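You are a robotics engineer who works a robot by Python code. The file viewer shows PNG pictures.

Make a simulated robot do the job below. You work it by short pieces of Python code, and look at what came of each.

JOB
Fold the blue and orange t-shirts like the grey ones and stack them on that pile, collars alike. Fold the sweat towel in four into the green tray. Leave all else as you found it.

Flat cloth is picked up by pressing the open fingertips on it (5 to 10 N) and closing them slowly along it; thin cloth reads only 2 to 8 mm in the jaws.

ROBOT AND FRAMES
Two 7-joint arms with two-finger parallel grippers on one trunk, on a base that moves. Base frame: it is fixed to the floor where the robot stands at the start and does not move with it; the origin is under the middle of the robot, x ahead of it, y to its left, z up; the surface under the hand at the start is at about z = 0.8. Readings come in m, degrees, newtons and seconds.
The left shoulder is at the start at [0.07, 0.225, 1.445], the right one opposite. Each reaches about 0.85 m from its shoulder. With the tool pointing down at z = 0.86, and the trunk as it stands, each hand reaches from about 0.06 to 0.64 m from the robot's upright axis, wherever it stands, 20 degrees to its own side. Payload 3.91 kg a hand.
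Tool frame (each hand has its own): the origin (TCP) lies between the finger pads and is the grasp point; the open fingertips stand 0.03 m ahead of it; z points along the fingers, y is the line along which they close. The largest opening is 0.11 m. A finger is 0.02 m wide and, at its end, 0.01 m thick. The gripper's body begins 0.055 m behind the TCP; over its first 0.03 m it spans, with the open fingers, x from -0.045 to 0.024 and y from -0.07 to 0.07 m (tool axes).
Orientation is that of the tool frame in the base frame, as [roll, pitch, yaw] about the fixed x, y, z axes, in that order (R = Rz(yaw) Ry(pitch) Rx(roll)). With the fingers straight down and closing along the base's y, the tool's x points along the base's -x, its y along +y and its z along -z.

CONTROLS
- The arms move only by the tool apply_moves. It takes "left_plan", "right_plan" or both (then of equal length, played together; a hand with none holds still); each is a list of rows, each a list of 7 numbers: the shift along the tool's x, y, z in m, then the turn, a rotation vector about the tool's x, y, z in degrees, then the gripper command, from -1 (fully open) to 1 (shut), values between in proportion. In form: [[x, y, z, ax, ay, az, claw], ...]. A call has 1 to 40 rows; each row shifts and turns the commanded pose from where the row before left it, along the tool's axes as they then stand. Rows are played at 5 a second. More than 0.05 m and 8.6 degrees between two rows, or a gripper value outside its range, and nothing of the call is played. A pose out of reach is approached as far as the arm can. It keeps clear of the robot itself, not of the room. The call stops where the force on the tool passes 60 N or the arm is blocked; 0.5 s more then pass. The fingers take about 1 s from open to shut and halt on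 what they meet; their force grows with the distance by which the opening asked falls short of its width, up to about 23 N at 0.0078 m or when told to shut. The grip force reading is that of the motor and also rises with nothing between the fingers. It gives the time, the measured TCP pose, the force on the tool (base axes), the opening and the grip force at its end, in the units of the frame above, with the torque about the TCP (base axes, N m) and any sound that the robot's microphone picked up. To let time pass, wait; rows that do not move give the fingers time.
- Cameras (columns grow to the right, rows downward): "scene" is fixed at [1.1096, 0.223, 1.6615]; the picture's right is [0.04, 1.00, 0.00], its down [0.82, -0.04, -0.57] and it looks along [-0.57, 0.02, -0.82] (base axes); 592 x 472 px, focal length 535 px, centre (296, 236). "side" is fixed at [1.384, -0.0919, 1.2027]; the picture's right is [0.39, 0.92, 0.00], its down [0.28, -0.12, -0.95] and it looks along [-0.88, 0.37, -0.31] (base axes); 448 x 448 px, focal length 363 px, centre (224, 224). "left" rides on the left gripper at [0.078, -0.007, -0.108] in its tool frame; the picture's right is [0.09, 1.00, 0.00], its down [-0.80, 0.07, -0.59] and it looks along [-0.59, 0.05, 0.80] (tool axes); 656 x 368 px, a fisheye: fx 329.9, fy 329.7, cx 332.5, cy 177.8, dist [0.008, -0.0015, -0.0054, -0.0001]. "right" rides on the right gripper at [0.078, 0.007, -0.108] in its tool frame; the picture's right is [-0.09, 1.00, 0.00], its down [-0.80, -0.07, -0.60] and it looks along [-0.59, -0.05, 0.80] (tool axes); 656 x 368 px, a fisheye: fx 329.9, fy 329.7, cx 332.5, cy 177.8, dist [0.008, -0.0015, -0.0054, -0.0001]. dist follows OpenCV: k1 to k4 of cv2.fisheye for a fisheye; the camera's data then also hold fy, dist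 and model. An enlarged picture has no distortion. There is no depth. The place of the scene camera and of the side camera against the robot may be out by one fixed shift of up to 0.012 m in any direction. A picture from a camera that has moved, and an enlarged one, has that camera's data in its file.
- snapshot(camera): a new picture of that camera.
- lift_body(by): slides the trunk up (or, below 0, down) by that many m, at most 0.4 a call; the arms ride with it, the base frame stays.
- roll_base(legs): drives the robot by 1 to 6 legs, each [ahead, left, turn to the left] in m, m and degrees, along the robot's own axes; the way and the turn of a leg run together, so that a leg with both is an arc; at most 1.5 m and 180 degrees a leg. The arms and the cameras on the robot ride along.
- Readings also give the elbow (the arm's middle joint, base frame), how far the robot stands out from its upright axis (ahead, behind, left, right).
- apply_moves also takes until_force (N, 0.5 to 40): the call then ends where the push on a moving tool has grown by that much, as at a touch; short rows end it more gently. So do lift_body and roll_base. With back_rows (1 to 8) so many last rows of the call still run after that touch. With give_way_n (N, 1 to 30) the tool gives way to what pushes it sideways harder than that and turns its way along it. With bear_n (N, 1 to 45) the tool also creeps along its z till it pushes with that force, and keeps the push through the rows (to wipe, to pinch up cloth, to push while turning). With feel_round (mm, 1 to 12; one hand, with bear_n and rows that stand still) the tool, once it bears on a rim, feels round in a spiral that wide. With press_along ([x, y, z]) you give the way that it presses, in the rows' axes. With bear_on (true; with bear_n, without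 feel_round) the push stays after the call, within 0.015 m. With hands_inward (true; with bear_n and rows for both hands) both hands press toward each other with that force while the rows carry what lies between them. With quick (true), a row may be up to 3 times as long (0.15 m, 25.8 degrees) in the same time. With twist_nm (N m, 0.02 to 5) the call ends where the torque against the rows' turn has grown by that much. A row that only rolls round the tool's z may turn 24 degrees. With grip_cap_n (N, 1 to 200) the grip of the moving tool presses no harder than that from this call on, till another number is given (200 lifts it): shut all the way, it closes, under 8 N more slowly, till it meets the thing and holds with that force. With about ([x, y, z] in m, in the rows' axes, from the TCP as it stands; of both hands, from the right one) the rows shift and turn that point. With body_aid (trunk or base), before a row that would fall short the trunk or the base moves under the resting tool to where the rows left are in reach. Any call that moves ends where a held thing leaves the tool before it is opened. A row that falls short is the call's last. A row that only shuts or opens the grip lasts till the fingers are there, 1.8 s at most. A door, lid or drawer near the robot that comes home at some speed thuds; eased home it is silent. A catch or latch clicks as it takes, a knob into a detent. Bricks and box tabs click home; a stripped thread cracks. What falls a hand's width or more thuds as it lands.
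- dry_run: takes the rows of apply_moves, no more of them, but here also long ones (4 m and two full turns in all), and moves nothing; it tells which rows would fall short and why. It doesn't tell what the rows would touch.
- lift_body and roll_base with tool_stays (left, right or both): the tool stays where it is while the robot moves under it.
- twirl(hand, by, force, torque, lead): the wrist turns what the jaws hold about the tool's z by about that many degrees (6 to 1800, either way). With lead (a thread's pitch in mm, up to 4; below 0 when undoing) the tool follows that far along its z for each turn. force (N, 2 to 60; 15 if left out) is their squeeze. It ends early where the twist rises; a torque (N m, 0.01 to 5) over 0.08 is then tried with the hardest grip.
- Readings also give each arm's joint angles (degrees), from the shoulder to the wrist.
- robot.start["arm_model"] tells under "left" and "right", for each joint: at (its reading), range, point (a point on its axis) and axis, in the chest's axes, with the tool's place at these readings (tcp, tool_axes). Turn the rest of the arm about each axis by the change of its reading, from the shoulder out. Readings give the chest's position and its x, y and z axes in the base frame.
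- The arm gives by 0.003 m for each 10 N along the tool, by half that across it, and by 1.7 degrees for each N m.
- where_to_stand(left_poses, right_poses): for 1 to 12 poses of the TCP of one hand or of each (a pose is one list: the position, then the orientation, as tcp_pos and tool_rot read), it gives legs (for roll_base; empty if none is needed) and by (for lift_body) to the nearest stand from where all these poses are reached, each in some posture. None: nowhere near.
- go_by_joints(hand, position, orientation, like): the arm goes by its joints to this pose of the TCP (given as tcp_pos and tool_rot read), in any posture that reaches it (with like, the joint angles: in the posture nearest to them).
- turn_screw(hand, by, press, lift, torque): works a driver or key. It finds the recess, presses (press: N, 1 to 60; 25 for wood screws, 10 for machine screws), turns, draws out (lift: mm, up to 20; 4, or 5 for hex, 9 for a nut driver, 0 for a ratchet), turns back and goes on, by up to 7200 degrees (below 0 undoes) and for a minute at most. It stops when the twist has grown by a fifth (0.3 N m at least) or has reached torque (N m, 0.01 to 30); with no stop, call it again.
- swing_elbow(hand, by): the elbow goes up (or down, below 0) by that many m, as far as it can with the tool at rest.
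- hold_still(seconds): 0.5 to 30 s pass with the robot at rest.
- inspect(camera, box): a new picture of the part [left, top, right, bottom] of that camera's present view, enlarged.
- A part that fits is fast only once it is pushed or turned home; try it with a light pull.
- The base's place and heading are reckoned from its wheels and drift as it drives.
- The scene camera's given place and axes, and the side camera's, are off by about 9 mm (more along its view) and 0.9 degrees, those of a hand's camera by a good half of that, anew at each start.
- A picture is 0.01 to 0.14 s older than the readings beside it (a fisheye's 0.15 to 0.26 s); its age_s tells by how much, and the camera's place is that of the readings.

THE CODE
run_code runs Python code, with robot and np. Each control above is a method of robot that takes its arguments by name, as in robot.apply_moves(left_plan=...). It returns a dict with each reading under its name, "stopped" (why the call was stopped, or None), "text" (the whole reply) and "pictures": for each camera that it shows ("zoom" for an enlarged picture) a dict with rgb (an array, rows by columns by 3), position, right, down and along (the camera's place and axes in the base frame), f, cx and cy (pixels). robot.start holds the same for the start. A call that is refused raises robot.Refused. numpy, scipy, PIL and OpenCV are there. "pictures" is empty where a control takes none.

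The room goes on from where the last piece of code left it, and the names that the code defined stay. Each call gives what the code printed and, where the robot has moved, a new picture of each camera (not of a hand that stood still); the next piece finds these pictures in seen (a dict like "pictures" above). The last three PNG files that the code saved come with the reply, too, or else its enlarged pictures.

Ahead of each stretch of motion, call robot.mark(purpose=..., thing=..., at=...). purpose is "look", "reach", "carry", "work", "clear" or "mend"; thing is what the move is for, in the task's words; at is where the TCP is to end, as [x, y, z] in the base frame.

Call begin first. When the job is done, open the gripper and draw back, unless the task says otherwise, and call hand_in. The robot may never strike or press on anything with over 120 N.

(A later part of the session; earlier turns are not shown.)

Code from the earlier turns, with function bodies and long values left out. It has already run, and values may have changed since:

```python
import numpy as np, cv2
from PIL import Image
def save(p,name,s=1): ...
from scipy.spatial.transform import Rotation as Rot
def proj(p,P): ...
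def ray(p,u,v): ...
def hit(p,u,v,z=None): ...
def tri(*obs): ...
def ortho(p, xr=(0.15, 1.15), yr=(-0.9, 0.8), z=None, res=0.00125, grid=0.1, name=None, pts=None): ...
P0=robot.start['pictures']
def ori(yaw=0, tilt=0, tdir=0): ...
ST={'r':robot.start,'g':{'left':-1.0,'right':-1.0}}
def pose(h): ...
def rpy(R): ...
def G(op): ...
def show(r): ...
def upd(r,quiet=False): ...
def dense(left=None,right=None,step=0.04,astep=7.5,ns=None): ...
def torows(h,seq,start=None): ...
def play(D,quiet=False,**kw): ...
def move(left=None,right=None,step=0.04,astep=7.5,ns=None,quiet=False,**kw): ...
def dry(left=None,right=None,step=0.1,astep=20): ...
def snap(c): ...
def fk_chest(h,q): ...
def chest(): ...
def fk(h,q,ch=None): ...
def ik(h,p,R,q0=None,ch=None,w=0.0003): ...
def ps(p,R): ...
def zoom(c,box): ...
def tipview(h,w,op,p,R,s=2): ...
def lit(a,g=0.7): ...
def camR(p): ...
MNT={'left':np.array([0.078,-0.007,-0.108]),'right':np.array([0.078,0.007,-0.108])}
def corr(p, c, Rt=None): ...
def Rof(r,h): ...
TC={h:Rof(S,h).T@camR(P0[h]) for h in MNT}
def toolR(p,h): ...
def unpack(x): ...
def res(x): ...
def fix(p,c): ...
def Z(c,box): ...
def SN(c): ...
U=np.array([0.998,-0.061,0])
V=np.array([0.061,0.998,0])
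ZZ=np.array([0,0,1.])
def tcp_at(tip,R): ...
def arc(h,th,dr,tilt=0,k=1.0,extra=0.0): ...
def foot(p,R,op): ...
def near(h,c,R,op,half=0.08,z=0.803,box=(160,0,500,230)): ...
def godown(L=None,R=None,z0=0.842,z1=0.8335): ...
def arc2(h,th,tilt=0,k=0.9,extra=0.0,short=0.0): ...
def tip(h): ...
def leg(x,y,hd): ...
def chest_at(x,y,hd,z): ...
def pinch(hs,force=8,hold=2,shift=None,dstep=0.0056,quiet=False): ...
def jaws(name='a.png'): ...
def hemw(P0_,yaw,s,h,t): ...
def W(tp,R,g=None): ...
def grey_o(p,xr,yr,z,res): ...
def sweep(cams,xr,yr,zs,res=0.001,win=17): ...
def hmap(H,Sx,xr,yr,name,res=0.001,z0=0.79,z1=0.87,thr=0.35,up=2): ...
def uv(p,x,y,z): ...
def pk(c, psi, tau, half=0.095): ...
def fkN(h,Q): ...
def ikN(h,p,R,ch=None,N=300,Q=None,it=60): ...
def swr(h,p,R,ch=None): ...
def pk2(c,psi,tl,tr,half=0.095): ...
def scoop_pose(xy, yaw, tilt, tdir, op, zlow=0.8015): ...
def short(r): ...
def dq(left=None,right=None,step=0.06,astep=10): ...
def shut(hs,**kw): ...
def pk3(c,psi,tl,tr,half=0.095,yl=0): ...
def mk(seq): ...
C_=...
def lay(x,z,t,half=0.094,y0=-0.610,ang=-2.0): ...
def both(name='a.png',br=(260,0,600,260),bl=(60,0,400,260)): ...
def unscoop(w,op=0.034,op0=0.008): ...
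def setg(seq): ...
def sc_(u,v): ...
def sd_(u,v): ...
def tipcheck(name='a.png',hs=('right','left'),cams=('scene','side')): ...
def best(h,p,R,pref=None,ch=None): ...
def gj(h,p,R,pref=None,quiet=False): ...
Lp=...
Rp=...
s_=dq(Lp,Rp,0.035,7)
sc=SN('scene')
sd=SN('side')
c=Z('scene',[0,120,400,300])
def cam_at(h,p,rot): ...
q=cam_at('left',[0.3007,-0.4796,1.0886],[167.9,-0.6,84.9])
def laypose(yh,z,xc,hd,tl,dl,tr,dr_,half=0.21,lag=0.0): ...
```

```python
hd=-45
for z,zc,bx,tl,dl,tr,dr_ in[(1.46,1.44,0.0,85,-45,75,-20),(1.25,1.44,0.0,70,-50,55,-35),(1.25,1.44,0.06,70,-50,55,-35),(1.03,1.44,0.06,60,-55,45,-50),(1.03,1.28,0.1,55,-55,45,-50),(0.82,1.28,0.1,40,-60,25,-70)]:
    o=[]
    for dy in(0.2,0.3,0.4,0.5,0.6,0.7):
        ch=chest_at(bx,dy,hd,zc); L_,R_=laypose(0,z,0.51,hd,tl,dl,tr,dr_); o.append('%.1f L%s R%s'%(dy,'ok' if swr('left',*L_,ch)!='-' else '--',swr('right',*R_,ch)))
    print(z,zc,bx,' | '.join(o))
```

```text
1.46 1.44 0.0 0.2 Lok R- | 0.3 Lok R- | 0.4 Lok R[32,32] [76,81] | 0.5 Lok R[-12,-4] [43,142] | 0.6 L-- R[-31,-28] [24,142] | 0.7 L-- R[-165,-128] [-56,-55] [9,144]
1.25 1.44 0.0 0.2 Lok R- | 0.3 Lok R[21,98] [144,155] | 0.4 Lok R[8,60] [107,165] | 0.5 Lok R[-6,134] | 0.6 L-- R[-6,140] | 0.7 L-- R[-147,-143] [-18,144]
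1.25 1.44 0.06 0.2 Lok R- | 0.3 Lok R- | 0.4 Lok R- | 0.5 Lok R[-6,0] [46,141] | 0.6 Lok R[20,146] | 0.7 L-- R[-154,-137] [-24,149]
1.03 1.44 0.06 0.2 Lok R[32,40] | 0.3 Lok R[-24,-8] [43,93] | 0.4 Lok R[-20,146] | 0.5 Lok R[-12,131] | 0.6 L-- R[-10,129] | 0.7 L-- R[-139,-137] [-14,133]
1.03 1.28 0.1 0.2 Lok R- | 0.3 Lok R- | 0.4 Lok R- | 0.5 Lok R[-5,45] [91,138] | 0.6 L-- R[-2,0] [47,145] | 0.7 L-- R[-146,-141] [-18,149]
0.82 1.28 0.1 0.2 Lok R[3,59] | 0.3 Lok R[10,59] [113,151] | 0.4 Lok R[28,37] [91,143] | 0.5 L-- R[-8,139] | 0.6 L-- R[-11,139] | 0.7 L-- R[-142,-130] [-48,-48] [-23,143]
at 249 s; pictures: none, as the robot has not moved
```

```python
def rel(w,bv):
    # pose w given for a base at bv=(x,y,hd) -> same pose relative to the base as it stands now
    b=ST['r']['robot x, y, heading']; D=Rot.from_euler('z',b[2]-bv[2],degrees=True).as_matrix()
    return (np.array([b[0],b[1],0])+D@(w[0]-np.array([bv[0],bv[1],0])),D@w[1])
BV=(0.01,0.70,-46)
for dr_,tr in[(-10,70),(-25,75),(5,70)]:
    A=[laypose(0.30,1.53,0.505,-46,85,-45,tr,dr_,half=0.208),laypose(0.30,1.46,0.505,-46,82,-45,tr,dr_,half=0.208),laypose(0.21,1.35,0.505,-46,75,-48,tr-8,dr_-10,half=0.208),laypose(0.22,1.11,0.505,-46,58,-50,45,-40,half=0.208)]
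    A=[(rel(a[0],BV),rel(a[1],BV)) for a in A]
    # keep the hand spacing on the way round
    tl0,tr0=tip('left'),tip('right'); tl1=A[0][0][0]+A[0][0][1][:,2]*0.03; tr1=A[0][1][0]+A[0][1][1][:,2]*0.03
    print(dr_,tl1,tr1,dq([a[0] for a in A],[a[1] for a in A],0.03,6))
```

```text
-10 [0.7949 0.3157 1.53  ] [0.4858 0.0374 1.53  ] (23 rows) every row is in reach
-25 [0.7949 0.3157 1.53  ] [0.4858 0.0374 1.53  ] (24 rows) every row is in reach
5 [0.7949 0.3157 1.53  ] [0.4858 0.0374 1.53  ] (25 rows) every row is in reach
at 249 s; pictures: scene, side
```

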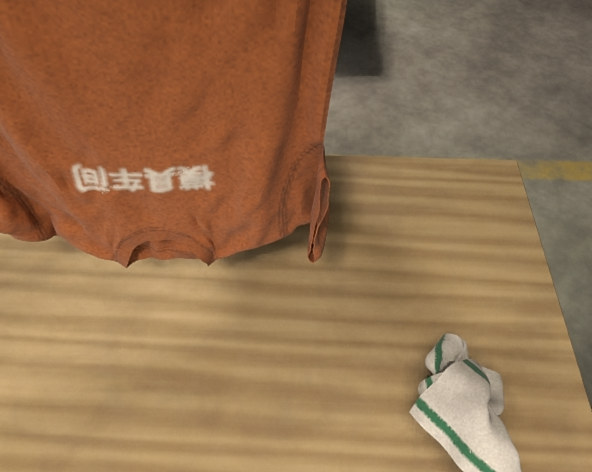

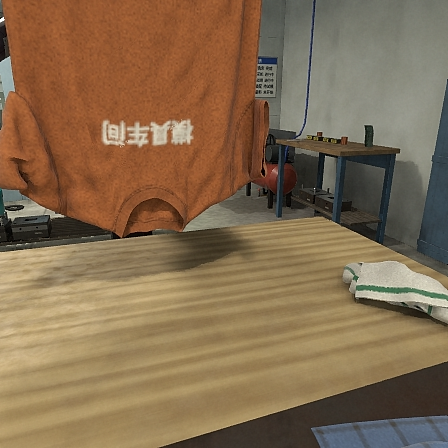

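```python
def lp(yh,z,xc,tl,dl,tr,dr_,dz=0.03,lag=0.0,half=0.208):
    L_,R_=laypose(yh,z,xc,0,tl,dl,tr,dr_,half=half,lag=lag); return L_,(R_[0]-ZZ*dz,R_[1])
robot.mark(purpose='carry',thing='orange t-shirt, to lay it flat back up',at=[0.69,-0.36,0.84])
L_,R_=lp(0.30,1.535,0.505,85,-45,75,-25)
r=move(left=[rel(L_,BV)],right=[rel(R_,BV)],step=0.025,astep=6)
if not r['stopped']: r=upd(robot.roll_base(legs=[leg(*BV)]))
upd(robot.hold_still(seconds=1.5),True); print(tip('left'),tip('right'))
```

```text
t 251.0 stopped: None
  left [0.7656, 0.3176, 1.537] [95.0, -0.2, 90.1] F [-2.5, -2.1, 2.6] op 0.0046 gf 23.3 q [55.1, 2.3, -1.6, 86.3, -1.0, -56.1, -86.7] el [0.329, 0.329, 1.288]
  right [0.4598, 0.0288, 1.5132] [-105.0, 0.0, -70.1] F [3.5, 0.5, 1.4] op 0.0038 gf 22.9 q [109.4, 45.4, -61.8, 137.4, -85.0, -31.7, 69.8] el [0.273, -0.333, 1.526]
  base [-0.0047, 0.0908, -0.5] chest [0.0058, 0.0959, 1.4429]
   left joints allow a turn about the tool's z of: [220.0, -60.0] | right joints allow a turn about the tool's z of: [100.0, -240.0]
t 254.6 stopped: None
  left [0.7101, 0.3022, 1.5372] [95.2, -0.1, 43.3] F [-3.1, 0.6, 1.5] op 0.0046 gf 22.6 q [55.3, 2.6, -2.3, 85.9, -0.1, -56.2, -86.7] el [0.422, 0.629, 1.289]
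  right [0.2906, 0.3298, 1.5137] [-105.2, -0.2, -117.0] F [2.9, -1.5, 0.6] op 0.0038 gf 23.0 q [108.9, 45.9, -61.6, 137.2, -84.3, -31.4, 68.6] el [-0.105, 0.219, 1.524]
  base [0.0259, 0.7133, -47.7] chest [0.0306, 0.7097, 1.443]
[0.7283 0.2785 1.5342] [0.3154 0.3135 1.5054]
at 256 s; pictures: scene, right, left, side
```

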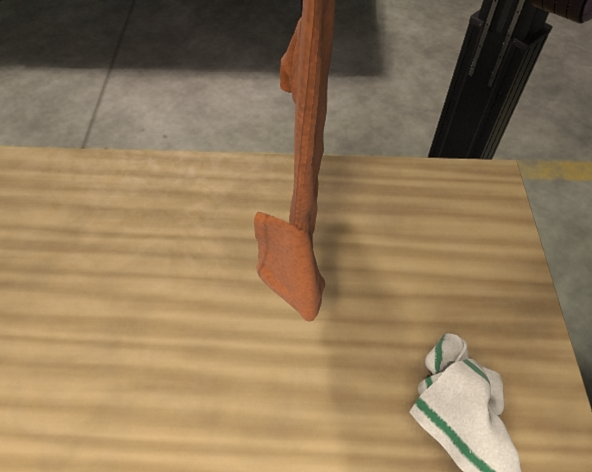

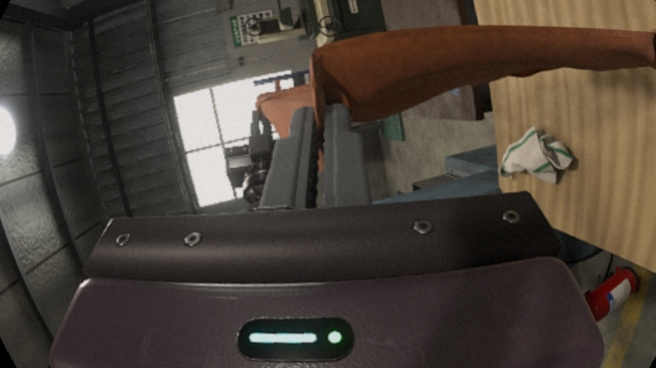

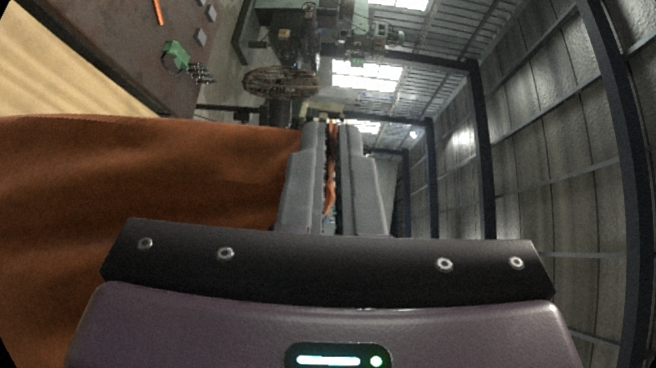

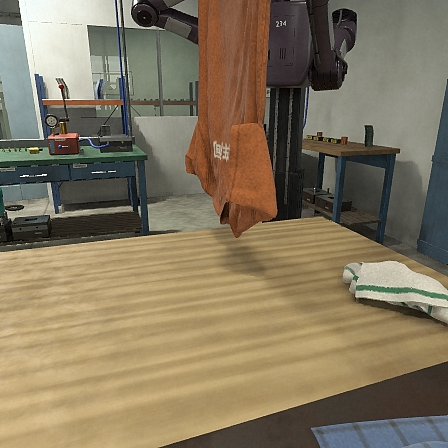

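```python
A=[lp(0.31,1.46,0.505,82,-45,75,-25,half=0.204),lp(0.275,1.425,0.505,80,-46,72,-28,half=0.204),lp(0.215,1.365,0.505,75,-48,67,-33,half=0.204)]
Lp=[a[0] for a in A]; Rp=[a[1] for a in A]
s_=dq(Lp,Rp,0.02,6); print(s_)
if 'every row' in s_:
    r=move(left=Lp,right=Rp,step=0.02,astep=6,quiet=True)
    b=ST['r']['robot x, y, heading']; r=upd(robot.roll_base(legs=[leg(b[0]-0.012,b[1]-0.14,-46.5)]))
    print(tip('left'),tip('right'))
```

```text
(12 rows) every row is in reach
t 264.3 stopped: None
  left [0.7018, 0.0977, 1.373] [104.7, -0.1, 43.2] F [-1.6, 0.8, 1.4] op 0.0046 gf 22.8 q [48.7, 0.1, -9.2, 72.1, 5.2, -45.4, -85.5] el [0.388, 0.501, 1.26]
  right [0.29, 0.1087, 1.3462] [-112.7, 0.1, -121.5] F [2.2, 0.2, 1.0] op 0.0038 gf 23.2 q [90.7, 61.7, -83.3, 135.4, -48.4, -48.6, 38.5] el [-0.175, 0.074, 1.447]
  base [0.0099, 0.5706, -46.3] chest [0.0176, 0.5631, 1.4428]
[0.7217 0.0766 1.3654] [0.3136 0.0943 1.3346]
at 264 s; pictures: scene, right, left, side
```

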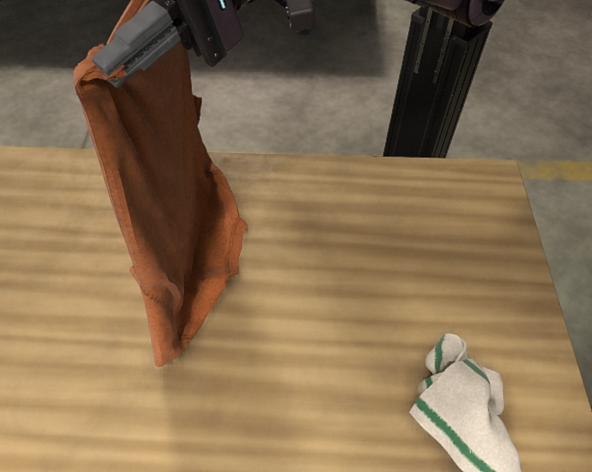

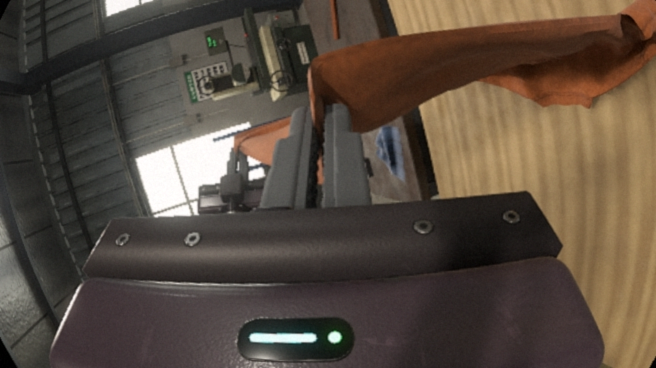

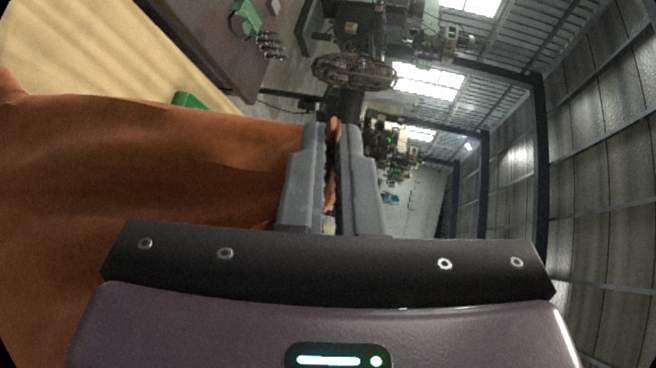

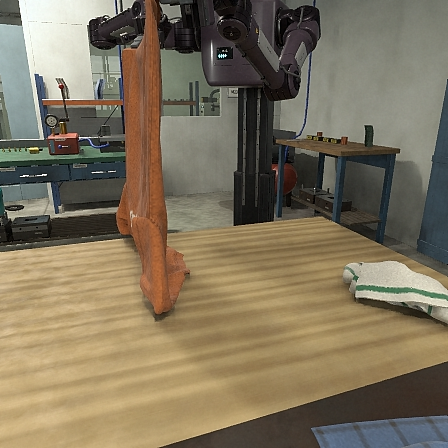

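```python
robot.mark(purpose='mend',thing='take orange t-shirt further left before laying it',at=[0.70,0.33,1.46])
A=[lp(0.13,1.43,0.505,79,-46,72,-28,half=0.204),lp(0.16,1.46,0.505,81,-45,74,-25,half=0.204)]
r=move(left=[a[0] for a in A],right=[a[1] for a in A],step=0.02,astep=6,quiet=True)
b=ST['r']['robot x, y, heading']; r=upd(robot.roll_base(legs=[leg(b[0]+0.005,b[1]+0.16,-46.5)]))
upd(robot.hold_still(seconds=1.0),True); print(tip('left'),tip('right'))
```

```text
t 269.4 stopped: None
  left [0.7025, 0.3314, 1.4653] [99.3, 0.0, 44.6] F [-1.4, 0.4, 1.4] op 0.0046 gf 23.0 q [47.4, 3.8, -5.1, 88.9, 1.7, -55.3, -84.8] el [0.406, 0.679, 1.254]
  right [0.2903, 0.3486, 1.4393] [-106.0, -0.2, -115.6] F [2.8, -0.4, 1.4] op 0.0038 gf 22.6 q [104.3, 52.2, -73.5, 142.8, -71.7, -42.0, 63.5] el [-0.128, 0.234, 1.497]
  base [0.0171, 0.7346, -46.9] chest [0.0246, 0.7306, 1.4421]
[0.7225 0.308  1.4599] [0.3159 0.3337 1.4302]
at 271 s; pictures: scene, right, left, side
```

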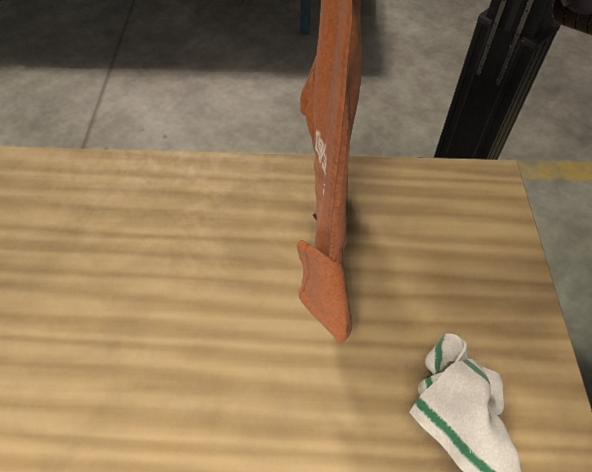

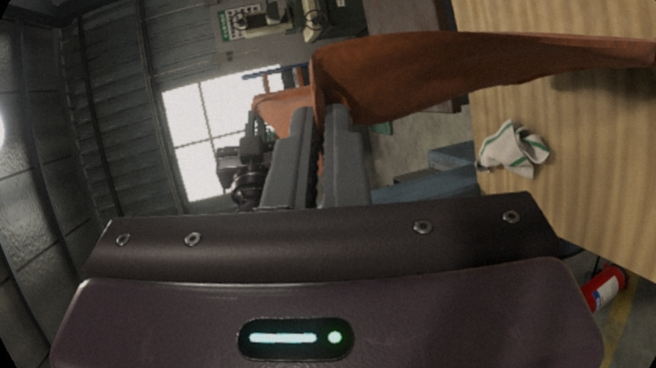

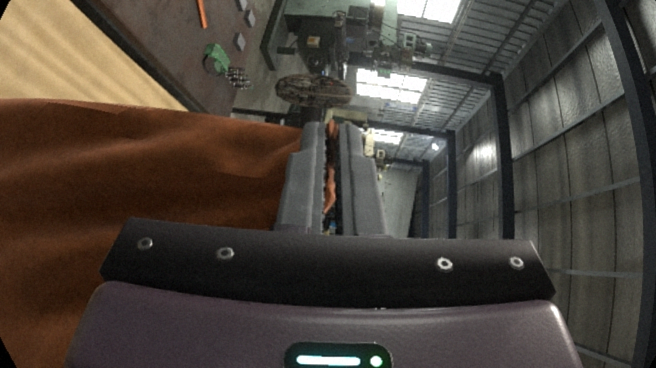

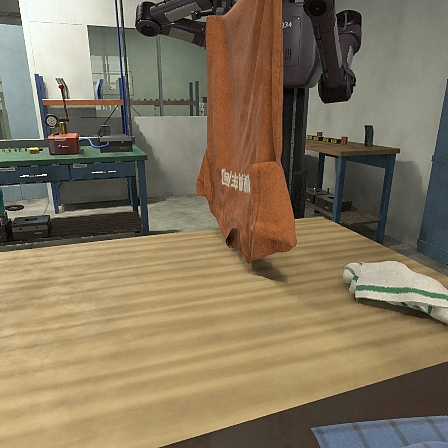

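```python
robot.mark(purpose='carry',thing='orange t-shirt, laying it flat back up',at=[0.69,-0.33,0.84])
A=[lp(0.315,1.425,0.505,80,-46,72,-28,half=0.204),lp(0.27,1.40,0.505,78,-47,70,-30,half=0.204),lp(0.225,1.335,0.505,75,-48,66,-34,half=0.204)]
Lp=[a[0] for a in A]; Rp=[a[1] for a in A]
s_=dq(Lp,Rp,0.02,6); print(s_)
if 'every row' in s_:
    r=move(left=Lp,right=Rp,step=0.02,astep=6,quiet=True)
    b=ST['r']['robot x, y, heading']; r=upd(robot.roll_base(legs=[leg(b[0]-0.003,b[1]-0.06,-46.5)]))
    print(tip('left'),tip('right'))
    e=Z('side',[150,150,330,330]); c=Z('scene',[200,150,420,400])
    Image.fromarray(lit(np.hstack([cv2.resize(e['rgb'],(590,590)),cv2.resize(c['rgb'],(740,590))]),0.8)).save('a.png')
```

```text
(9 rows) every row is in reach
t 275.6 stopped: None
  left [0.7018, 0.1731, 1.3411] [105.1, -0.3, 42.3] F [-1.5, 0.9, 1.7] op 0.0046 gf 23.1 q [49.7, -0.8, -11.4, 65.6, 5.6, -40.2, -84.1] el [0.389, 0.598, 1.263]
  right [0.2929, 0.19, 1.3157] [-114.1, 0.2, -123.4] F [1.5, 1.7, 0.1] op 0.0038 gf 23.3 q [88.4, 63.2, -87.7, 132.9, -40.0, -50.0, 31.6] el [-0.179, 0.178, 1.438]
  base [0.0166, 0.6736, -46.3] chest [0.0208, 0.6627, 1.4415]
[0.7213 0.1517 1.3333] [0.3158 0.175  1.3035]
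at 276 s; pictures: scene, right, left, side, a.png
```

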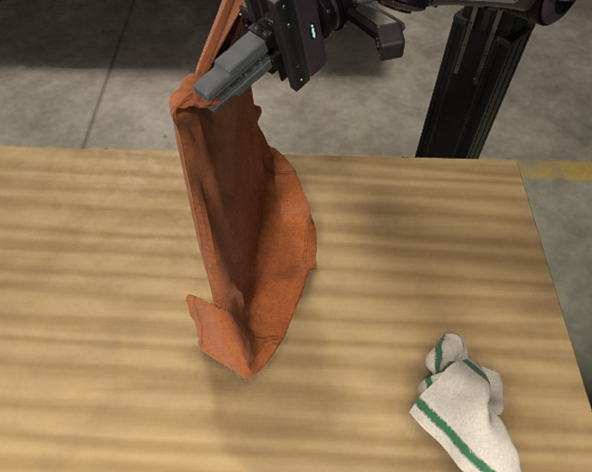

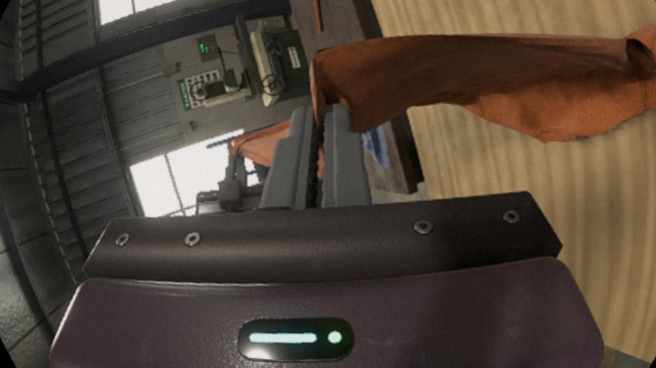

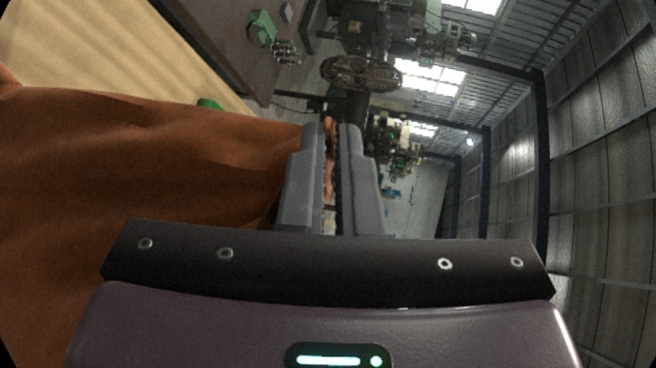

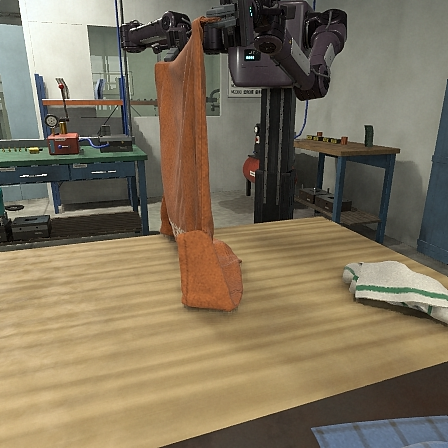

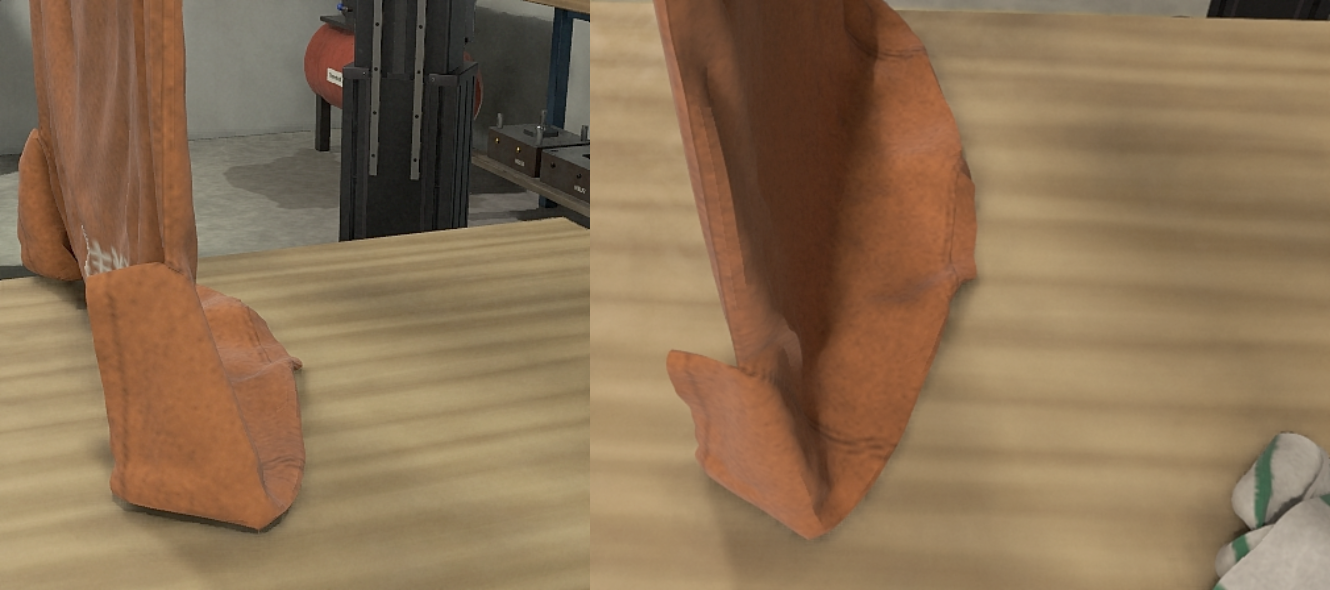

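```python
r=upd(robot.lift_body(by=-0.025),True)
b=ST['r']['robot x, y, heading']; r=upd(robot.roll_base(legs=[leg(b[0]-0.055,b[1]-0.035,-46.5)]))
print(tip('left'),tip('right'))
def fixedviews(bs=(110,150,330,330),bc=(120,140,400,400),name='a.png'):
    e=Z('side',bs); c=Z('scene',bc)
    Image.fromarray(lit(np.hstack([cv2.resize(e['rgb'],(590,590)),cv2.resize(c['rgb'],(740,590))]),0.8)).save(name); return e,c
e,c=fixedviews()
```

```text
t 281.6 stopped: None
  left [0.6396, 0.1371, 1.3186] [104.9, -0.4, 42.0] F [-0.1, 0.5, 1.3] op 0.0046 gf 22.7 q [49.6, -0.8, -11.5, 65.5, 5.8, -40.0, -84.2] el [0.332, 0.561, 1.238]
  right [0.2314, 0.1554, 1.2923] [-113.9, 0.1, -123.7] F [2.7, 0.1, 0.6] op 0.0038 gf 23.3 q [88.0, 63.2, -87.6, 132.8, -39.4, -50.1, 30.9] el [-0.238, 0.143, 1.413]
  base [-0.0393, 0.6396, -46.6] chest [-0.0392, 0.6302, 1.4174]
[0.659  0.1156 1.3109] [0.2542 0.1402 1.2801]
at 282 s; pictures: scene, right, left, side, a.png
```

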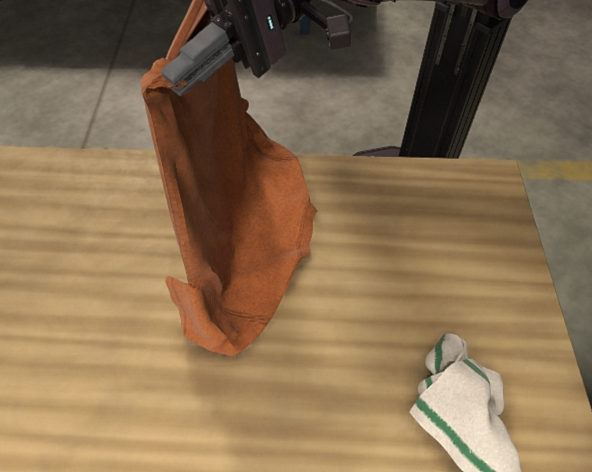

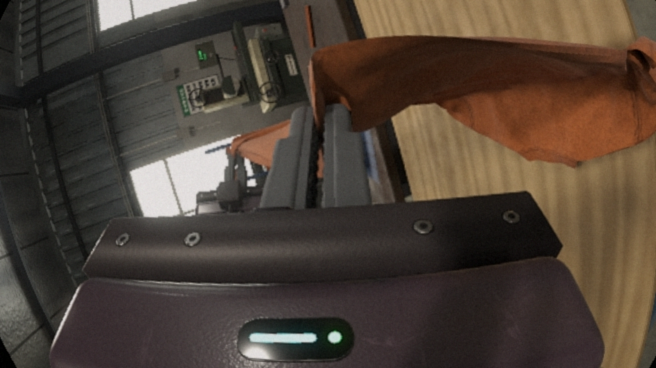

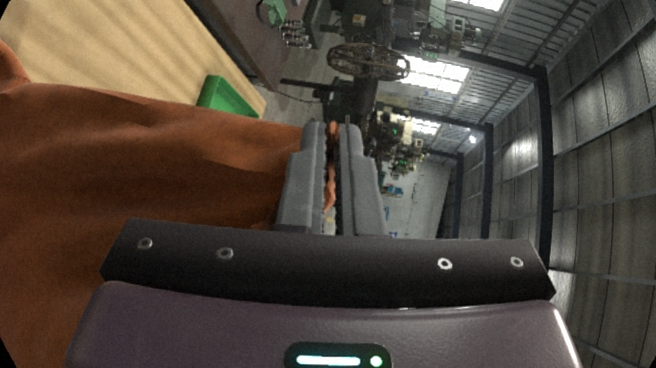

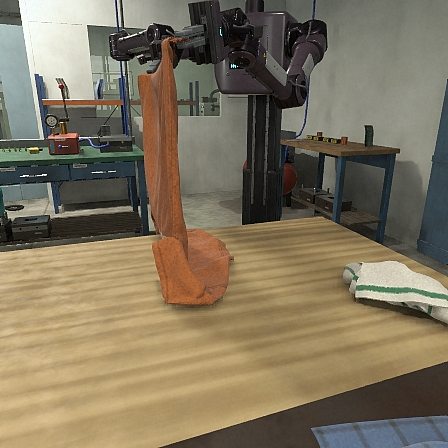

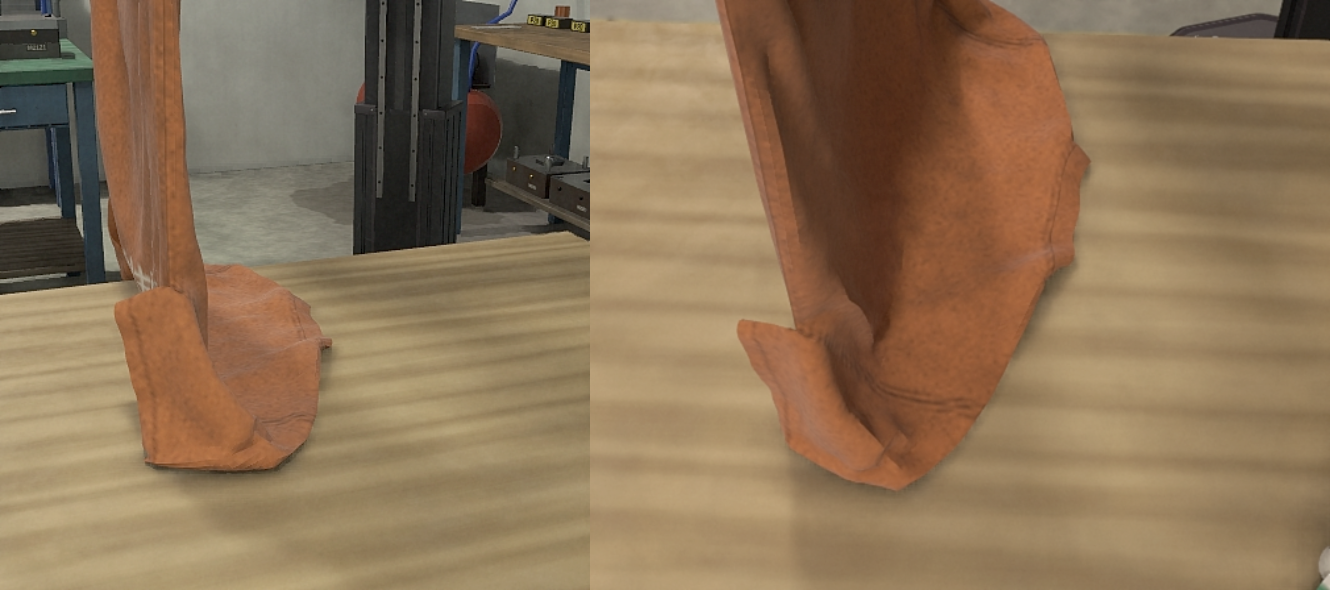

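```python
def step_(dz,dx,dy):
    r=upd(robot.lift_body(by=dz),True)
    if r['stopped']: return show(r)
    b=ST['r']['robot x, y, heading']; r=upd(robot.roll_base(legs=[leg(b[0]+dx,b[1]+dy,-46.5)]),True); print(r['stopped'],tip('left'),tip('right'))
step_(-0.09,0.02,-0.10)
step_(-0.11,0.025,-0.13)
e,c=fixedviews(bs=(60,150,300,340),bc=(60,130,380,400))
```

```text
None [0.6832 0.0199 1.2204] [0.279  0.043  1.1898]
None [ 0.7065 -0.1119  1.1108] [ 0.3029 -0.0872  1.0799]
at 292 s; pictures: scene, right, left, side, a.png
```

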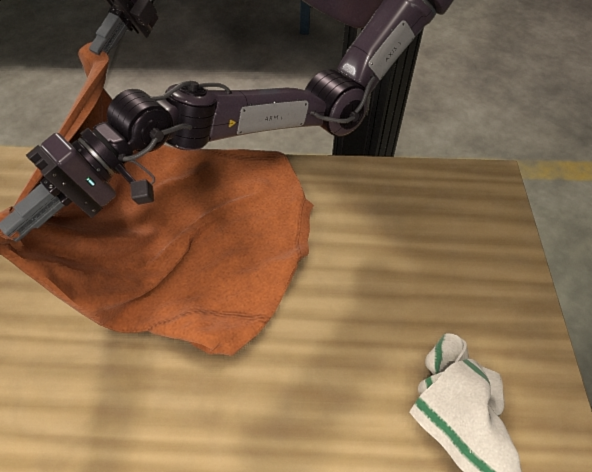

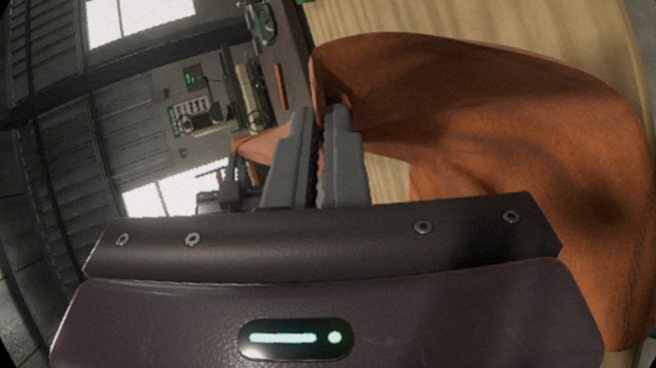

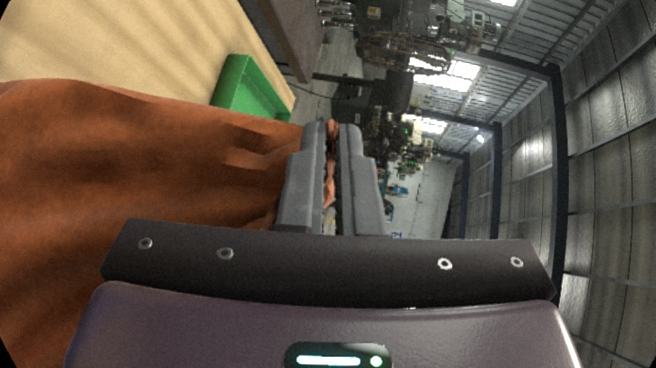

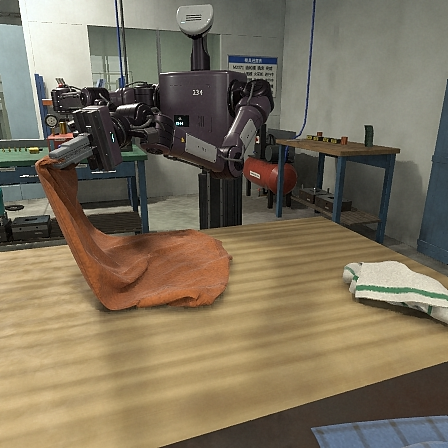

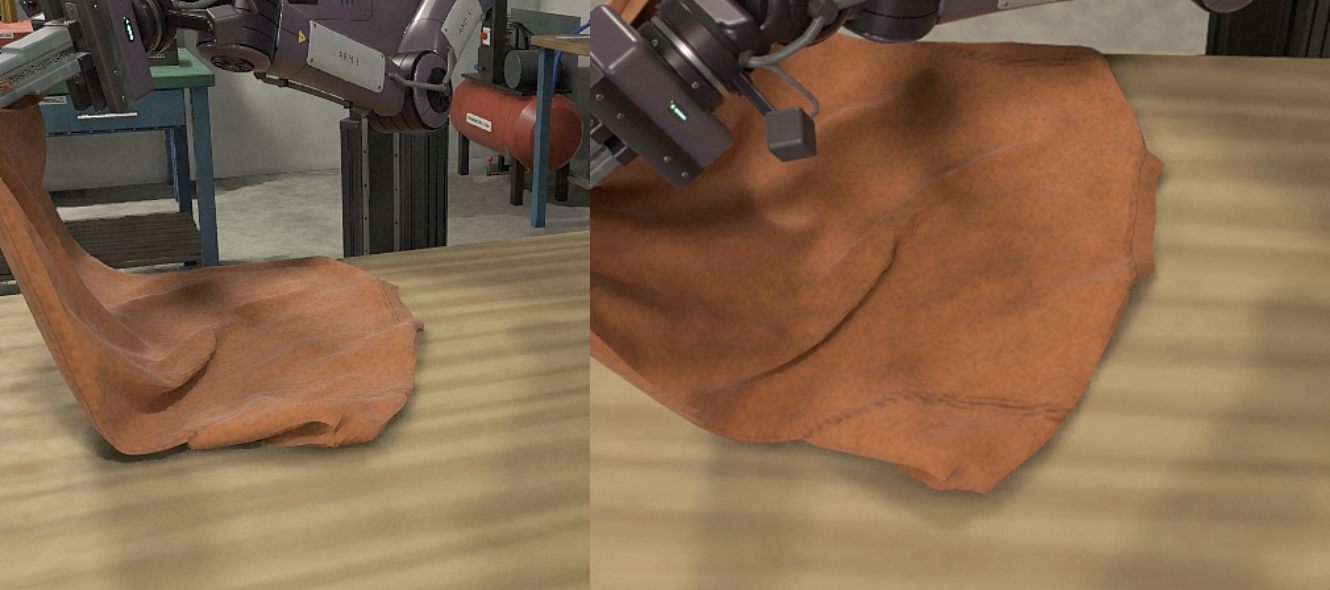

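```python
print(C_)
s=SN('scene'); e=SN('side')
Image.fromarray(s['rgb']).resize((1184,944)).save('s.png'); Image.fromarray(lit(e['rgb'])).resize((896,896)).save('e.png')
ortho(s,name='o.png',yr=(-0.5,0.8));
```

```text
{'b1': [((0.47, -0.015, 0.86), 0, (22, 80), (22, 86), 0.095, -6), ((0.472, -0.01, 0.91), 0, (3, 0), (3, 0), 0.095, -4), ((0.49, -0.01, 1.0), 6, (14, -40), (22, -10)), ((0.55, -0.02, 1.09), 25, (27, -45), (36, -10)), ((0.6, -0.08, 1.16), 45, (36, -38), (42, -20)), ((0.63, -0.2, 1.21), 62, (42, -28), (42, -28))], 'b2': [((0.47, -0.015, 0.86), 0, (22, 80), (22, 86), 0.095, -6), ((0.472, -0.01, 0.91), 0, (3, 0), (3, 0), 0.095, -4), ((0.49, -0.01, 1.0), 5, (12, -25), (20, -10)), ((0.54, -0.02, 1.09), 22, (25, -35), (35, -10)), ((0.6, -0.08, 1.16), 45, (36, -35), (42, -20)), ((0.63, -0.2, 1.21), 62, (42, -28), (42, -28))], 'b3': [((0.47, -0.015, 0.86), 0, (22, 80), (22, 86), 0.095, -6), ((0.472, -0.01, 0.91), 0, (3, 0), (3, 0), 0.095, -4), ((0.49, -0.01, 1.0), 5, (16, -60), (20, -10)), ((0.54, -0.02, 1.09), 22, (28, -60), (35, -10)), ((0.6, -0.08, 1.16), 45, (36, -45), (42, -20)), ((0.63, -0.2, 1.21), 62, (42, -28), (42, -28))]}
at 293 s; pictures: s.png, e.png, o.png
```

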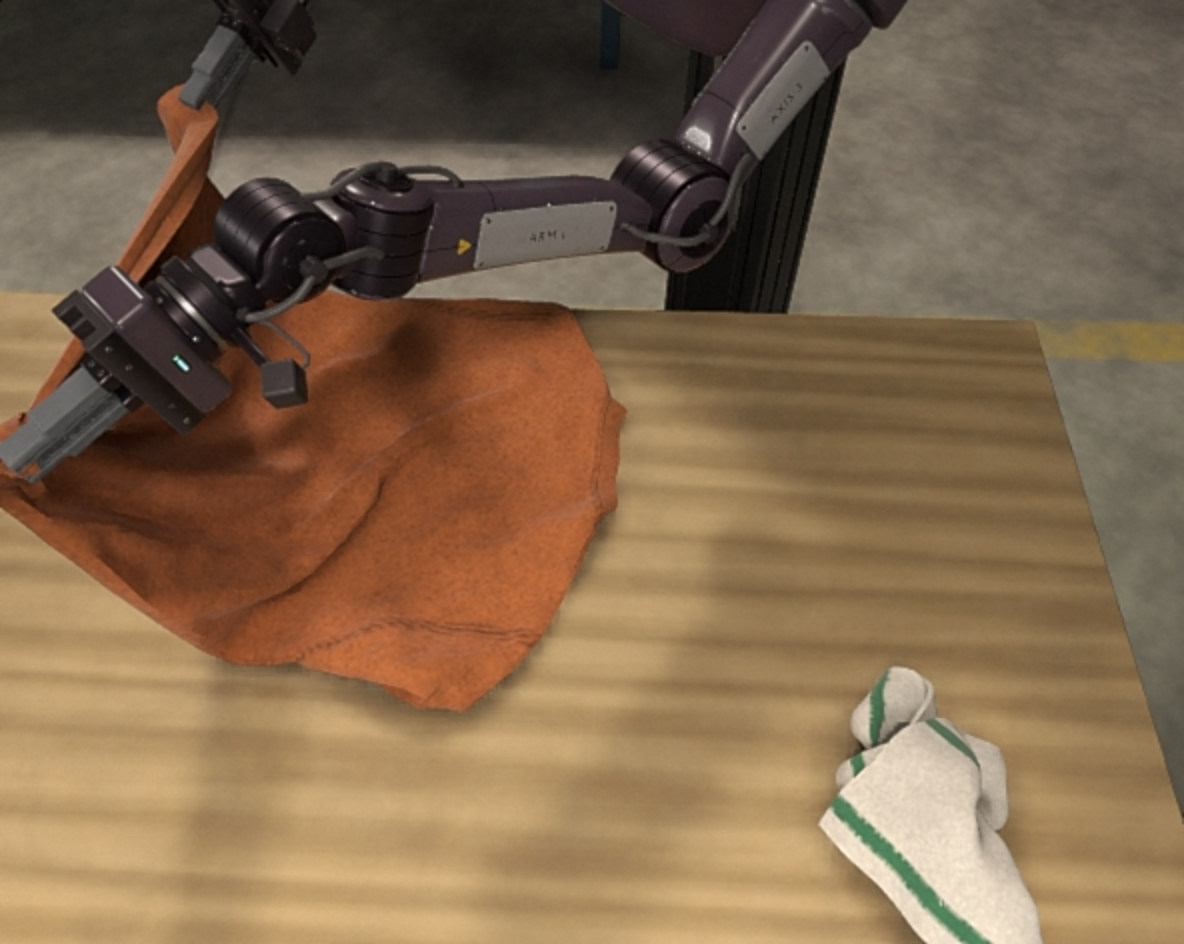

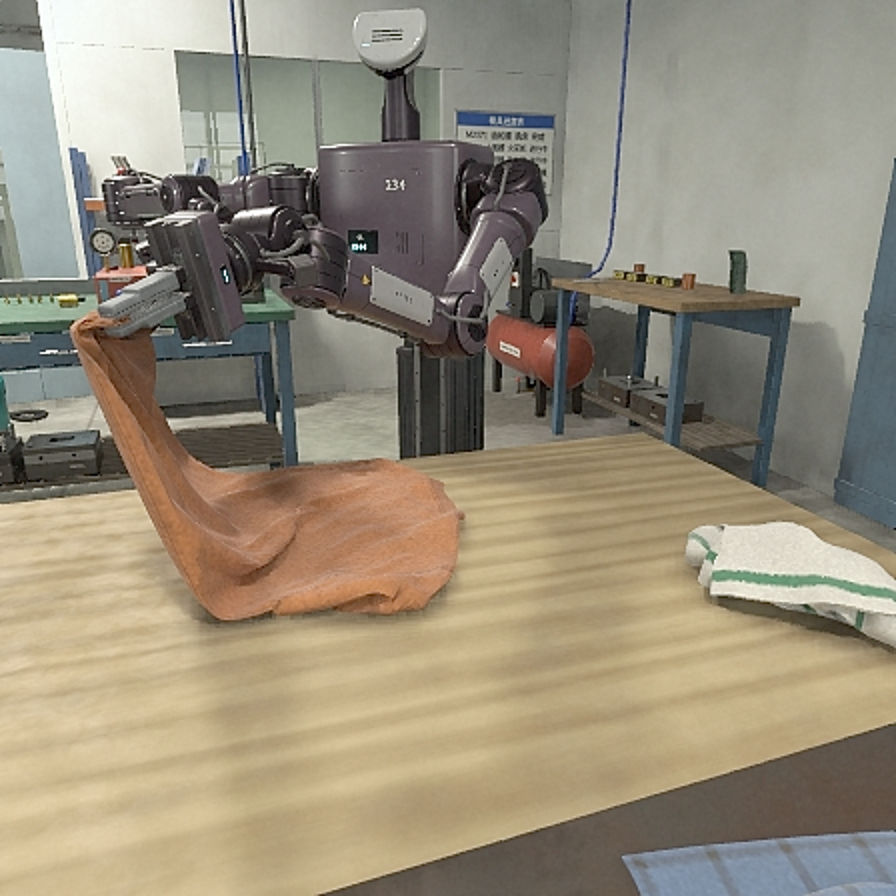

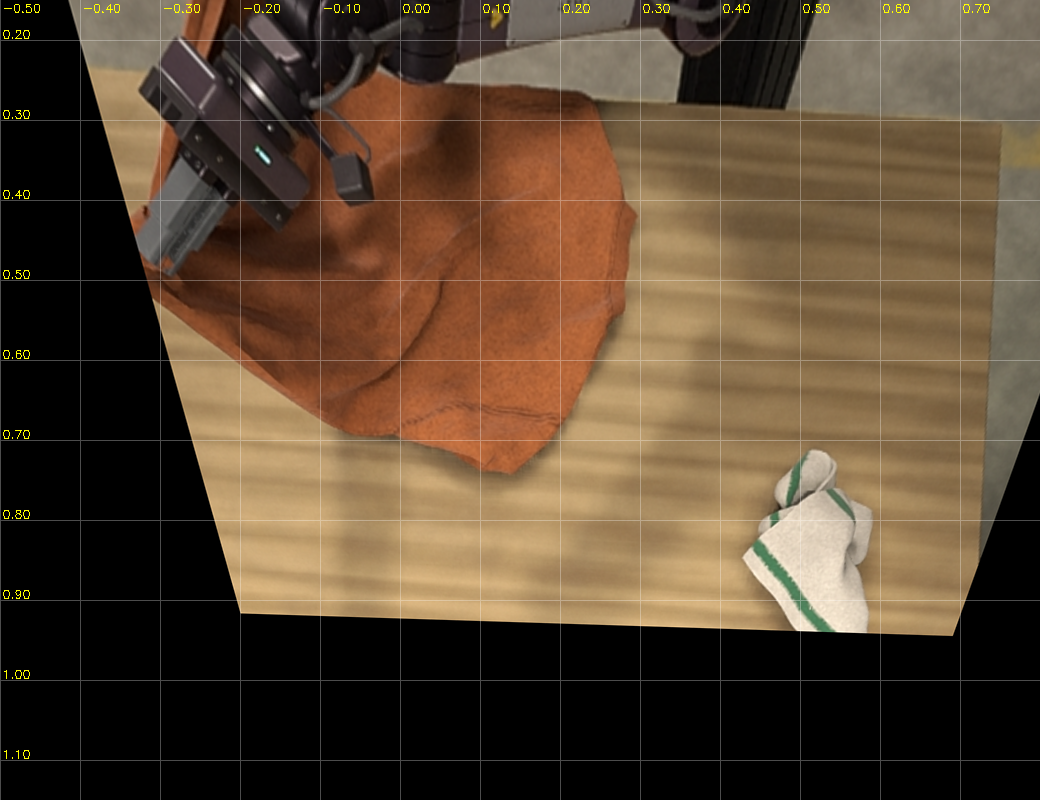

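```python
def short_(s): return s[:700]
W1=lp(-0.125,1.01,0.517,52,-55,25,-60,dz=0.03,lag=0.01,half=0.203)
print(dq([W1[0]],[W1[1]]))
b0=ST['r']['robot x, y, heading']
for B2 in [(0.05,-0.10,-28),(0.06,-0.15,-25)]:
    seq=[]
    for t in (0.33,0.66,1):
        bv=tuple(np.array(b0)+(np.array(B2)-np.array(b0))*t); seq.append((rel(W1[0],bv),rel(W1[1],bv)))
    W2=lp(-0.26,0.915,0.525,18,-80,3,-85,dz=0.02,lag=0.02,half=0.203)
    W3=lp(-0.35,0.825,0.53,-20,-93.5,-20,-93.5,dz=0.0,lag=0.03,half=0.203)
    seq+= [(rel(W2[0],B2),rel(W2[1],B2)),(rel(W3[0],B2),rel(W3[1],B2))]
    print(B2,dq([W1[0]]+[s[0] for s in seq],[W1[1]]+[s[1] for s in seq],step=0.06,astep=10))
```

```text
(5 rows) every row is in reach
(0.05, -0.1, -28) (24 rows) left hand would fall short: row 23, 24 (row 23: the arm is stretched; short by 0.024 m and 7.0 degrees; no clear posture reaches the last pose from here; it does with the base 0.071 m ahead and -0.071 to the left and the trunk moved by -0.15; with body_aid the robot looks for a place from which the rows are in reach)
right hand would fall short: row 12, 13, 14, 15, 16 (row 12: the arm would meet the robot's body; sho
(0.06, -0.15, -25) (24 rows) left hand would fall short: row 22, 23, 24 (row 22: joint 3 at its end (1 is at the shoulder); short by 0.008 m and 2.0 degrees; no clear posture reaches the last pose from here; it does with the base 0.1 m ahead and 0.0 to the left; it does with the tool turned by [-28.0, -9.0, -7.0] degrees about the base axes; with body_aid the robot looks for a place from which the rows are in reach)
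right hand would fall short:
at 293 s; pictures: scene, side
```

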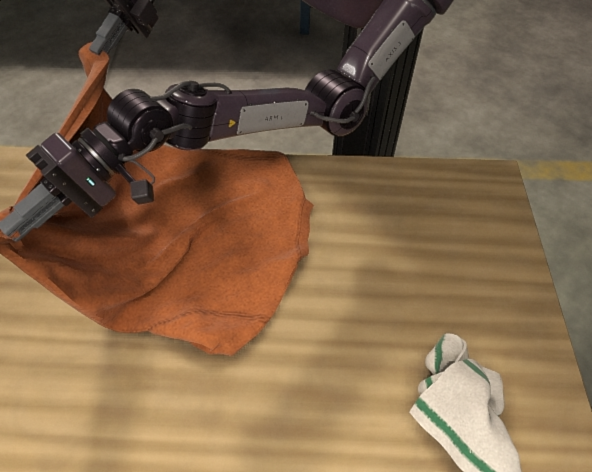

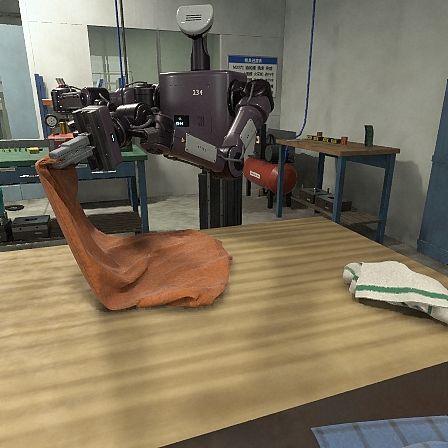

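```python
def hp(yh,z,xc,ol,or_,dz=0.0,lag=0.0,half=0.203):
    c=np.array([xc+0.061*yh,yh,z]); Rl=ori(*ol); Rr=ori(*or_)
    return (tcp_at(c+U*half,Rl),Rl),(tcp_at(c-U*half+V*lag-ZZ*dz,Rr),Rr)
def sh(w,d): return (w[0]+np.array(d),w[1])
def test(B2,carry,W2,W3,W1=W1):
    B1=np.array(b0)+[carry[0],carry[1],0]; W1c=[sh(w,(carry[0],carry[1],0)) for w in W1]
    seq=[]
    for t in (0.5,1):
        bv=tuple(B1+(np.array(B2)-B1)*t); seq.append((rel(W1c[0],bv),rel(W1c[1],bv)))
    seq+= [(rel(W2[0],B2),rel(W2[1],B2)),(rel(W3[0],B2),rel(W3[1],B2))]
    s_=dq([W1[0]]+[s[0] for s in seq],[W1[1]]+[s[1] for s in seq],step=0.06,astep=10)
    print(B2,'|'.join(x[:170] for x in s_.split('\n')))
for B2 in [(0.07,0.0,-35),(0.07,-0.03,-30),(0.09,0.03,-40),(0.06,0.05,-35)]:
    W2=hp(-0.29,0.91,0.525,(-165,32,-35),(5,8,-70),dz=0.02,lag=0.02)
    W3=hp(-0.355,0.825,0.53,(-180,25,-5),(-3.5,15,86),lag=0.03)
    test(B2,(0.01,-0.11),W2,W3)
```

```text
(0.07, 0.0, -35) (18 rows) every row is in reach
(0.07, -0.03, -30) (18 rows) right hand would fall short: row 11 (row 11: the arm would meet the robot's body; short by 0.021 m and 1.0 degrees; another posture of the arm reaches the last 
(0.09, 0.03, -40) (18 rows) every row is in reach
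(0.06, 0.05, -35) (16 rows) left hand would fall short: row 16 (row 16: the arm is stretched; short by 0.03 m and 6.0 degrees; no clear posture reaches the last pose from here; it does wit
at 293 s; pictures: scene, side
```

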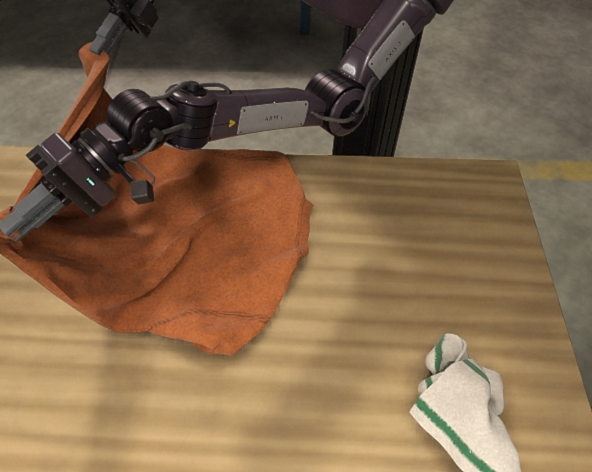

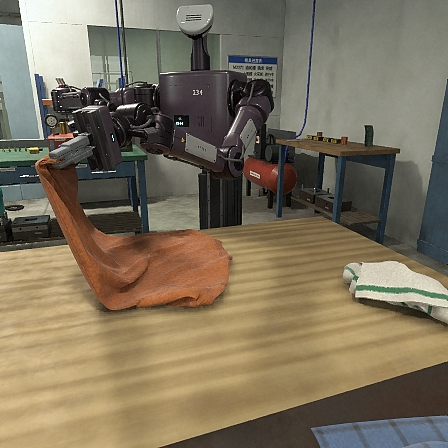

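```python
robot.mark(purpose='carry',thing='orange t-shirt, laid flat',at=[0.71,-0.235,1.03])
r=move([W1[0]],[W1[1]],step=0.03,astep=7,quiet=True); print(r['stopped'],ST['r']['left_elbow'],ST['r']['right_elbow'])
b=ST['r']['robot x, y, heading']
r=upd(robot.roll_base(legs=[leg(b[0]+0.01,b[1]-0.11,-46.5)])); print(tip('left'),tip('right'))
```

```text
None [0.396, 0.296, 1.11] [-0.027, -0.082, 1.269]
t 297.8 stopped: None
  left [0.7107, -0.2276, 1.0279] [127.9, 0.0, 35.3] F [-0.6, 0.1, 2.1] op 0.0046 gf 22.9 q [64.8, -3.2, -5.1, 34.9, -6.5, -47.0, -84.5] el [0.406, 0.187, 1.109]
  right [0.3123, -0.2016, 1.0064] [-155.1, -0.2, -149.7] F [0.0, -0.5, 1.7] op 0.0036 gf 22.8 q [101.7, 30.8, -98.3, 97.5, -82.0, -15.2, 79.2] el [-0.017, -0.192, 1.269]
  base [0.0182, 0.2994, -46.3] chest [0.0206, 0.2931, 1.2177]
[ 0.7244 -0.2469  1.0095] [ 0.3186 -0.2126  0.9792]
at 298 s; pictures: scene, right, left, side
```

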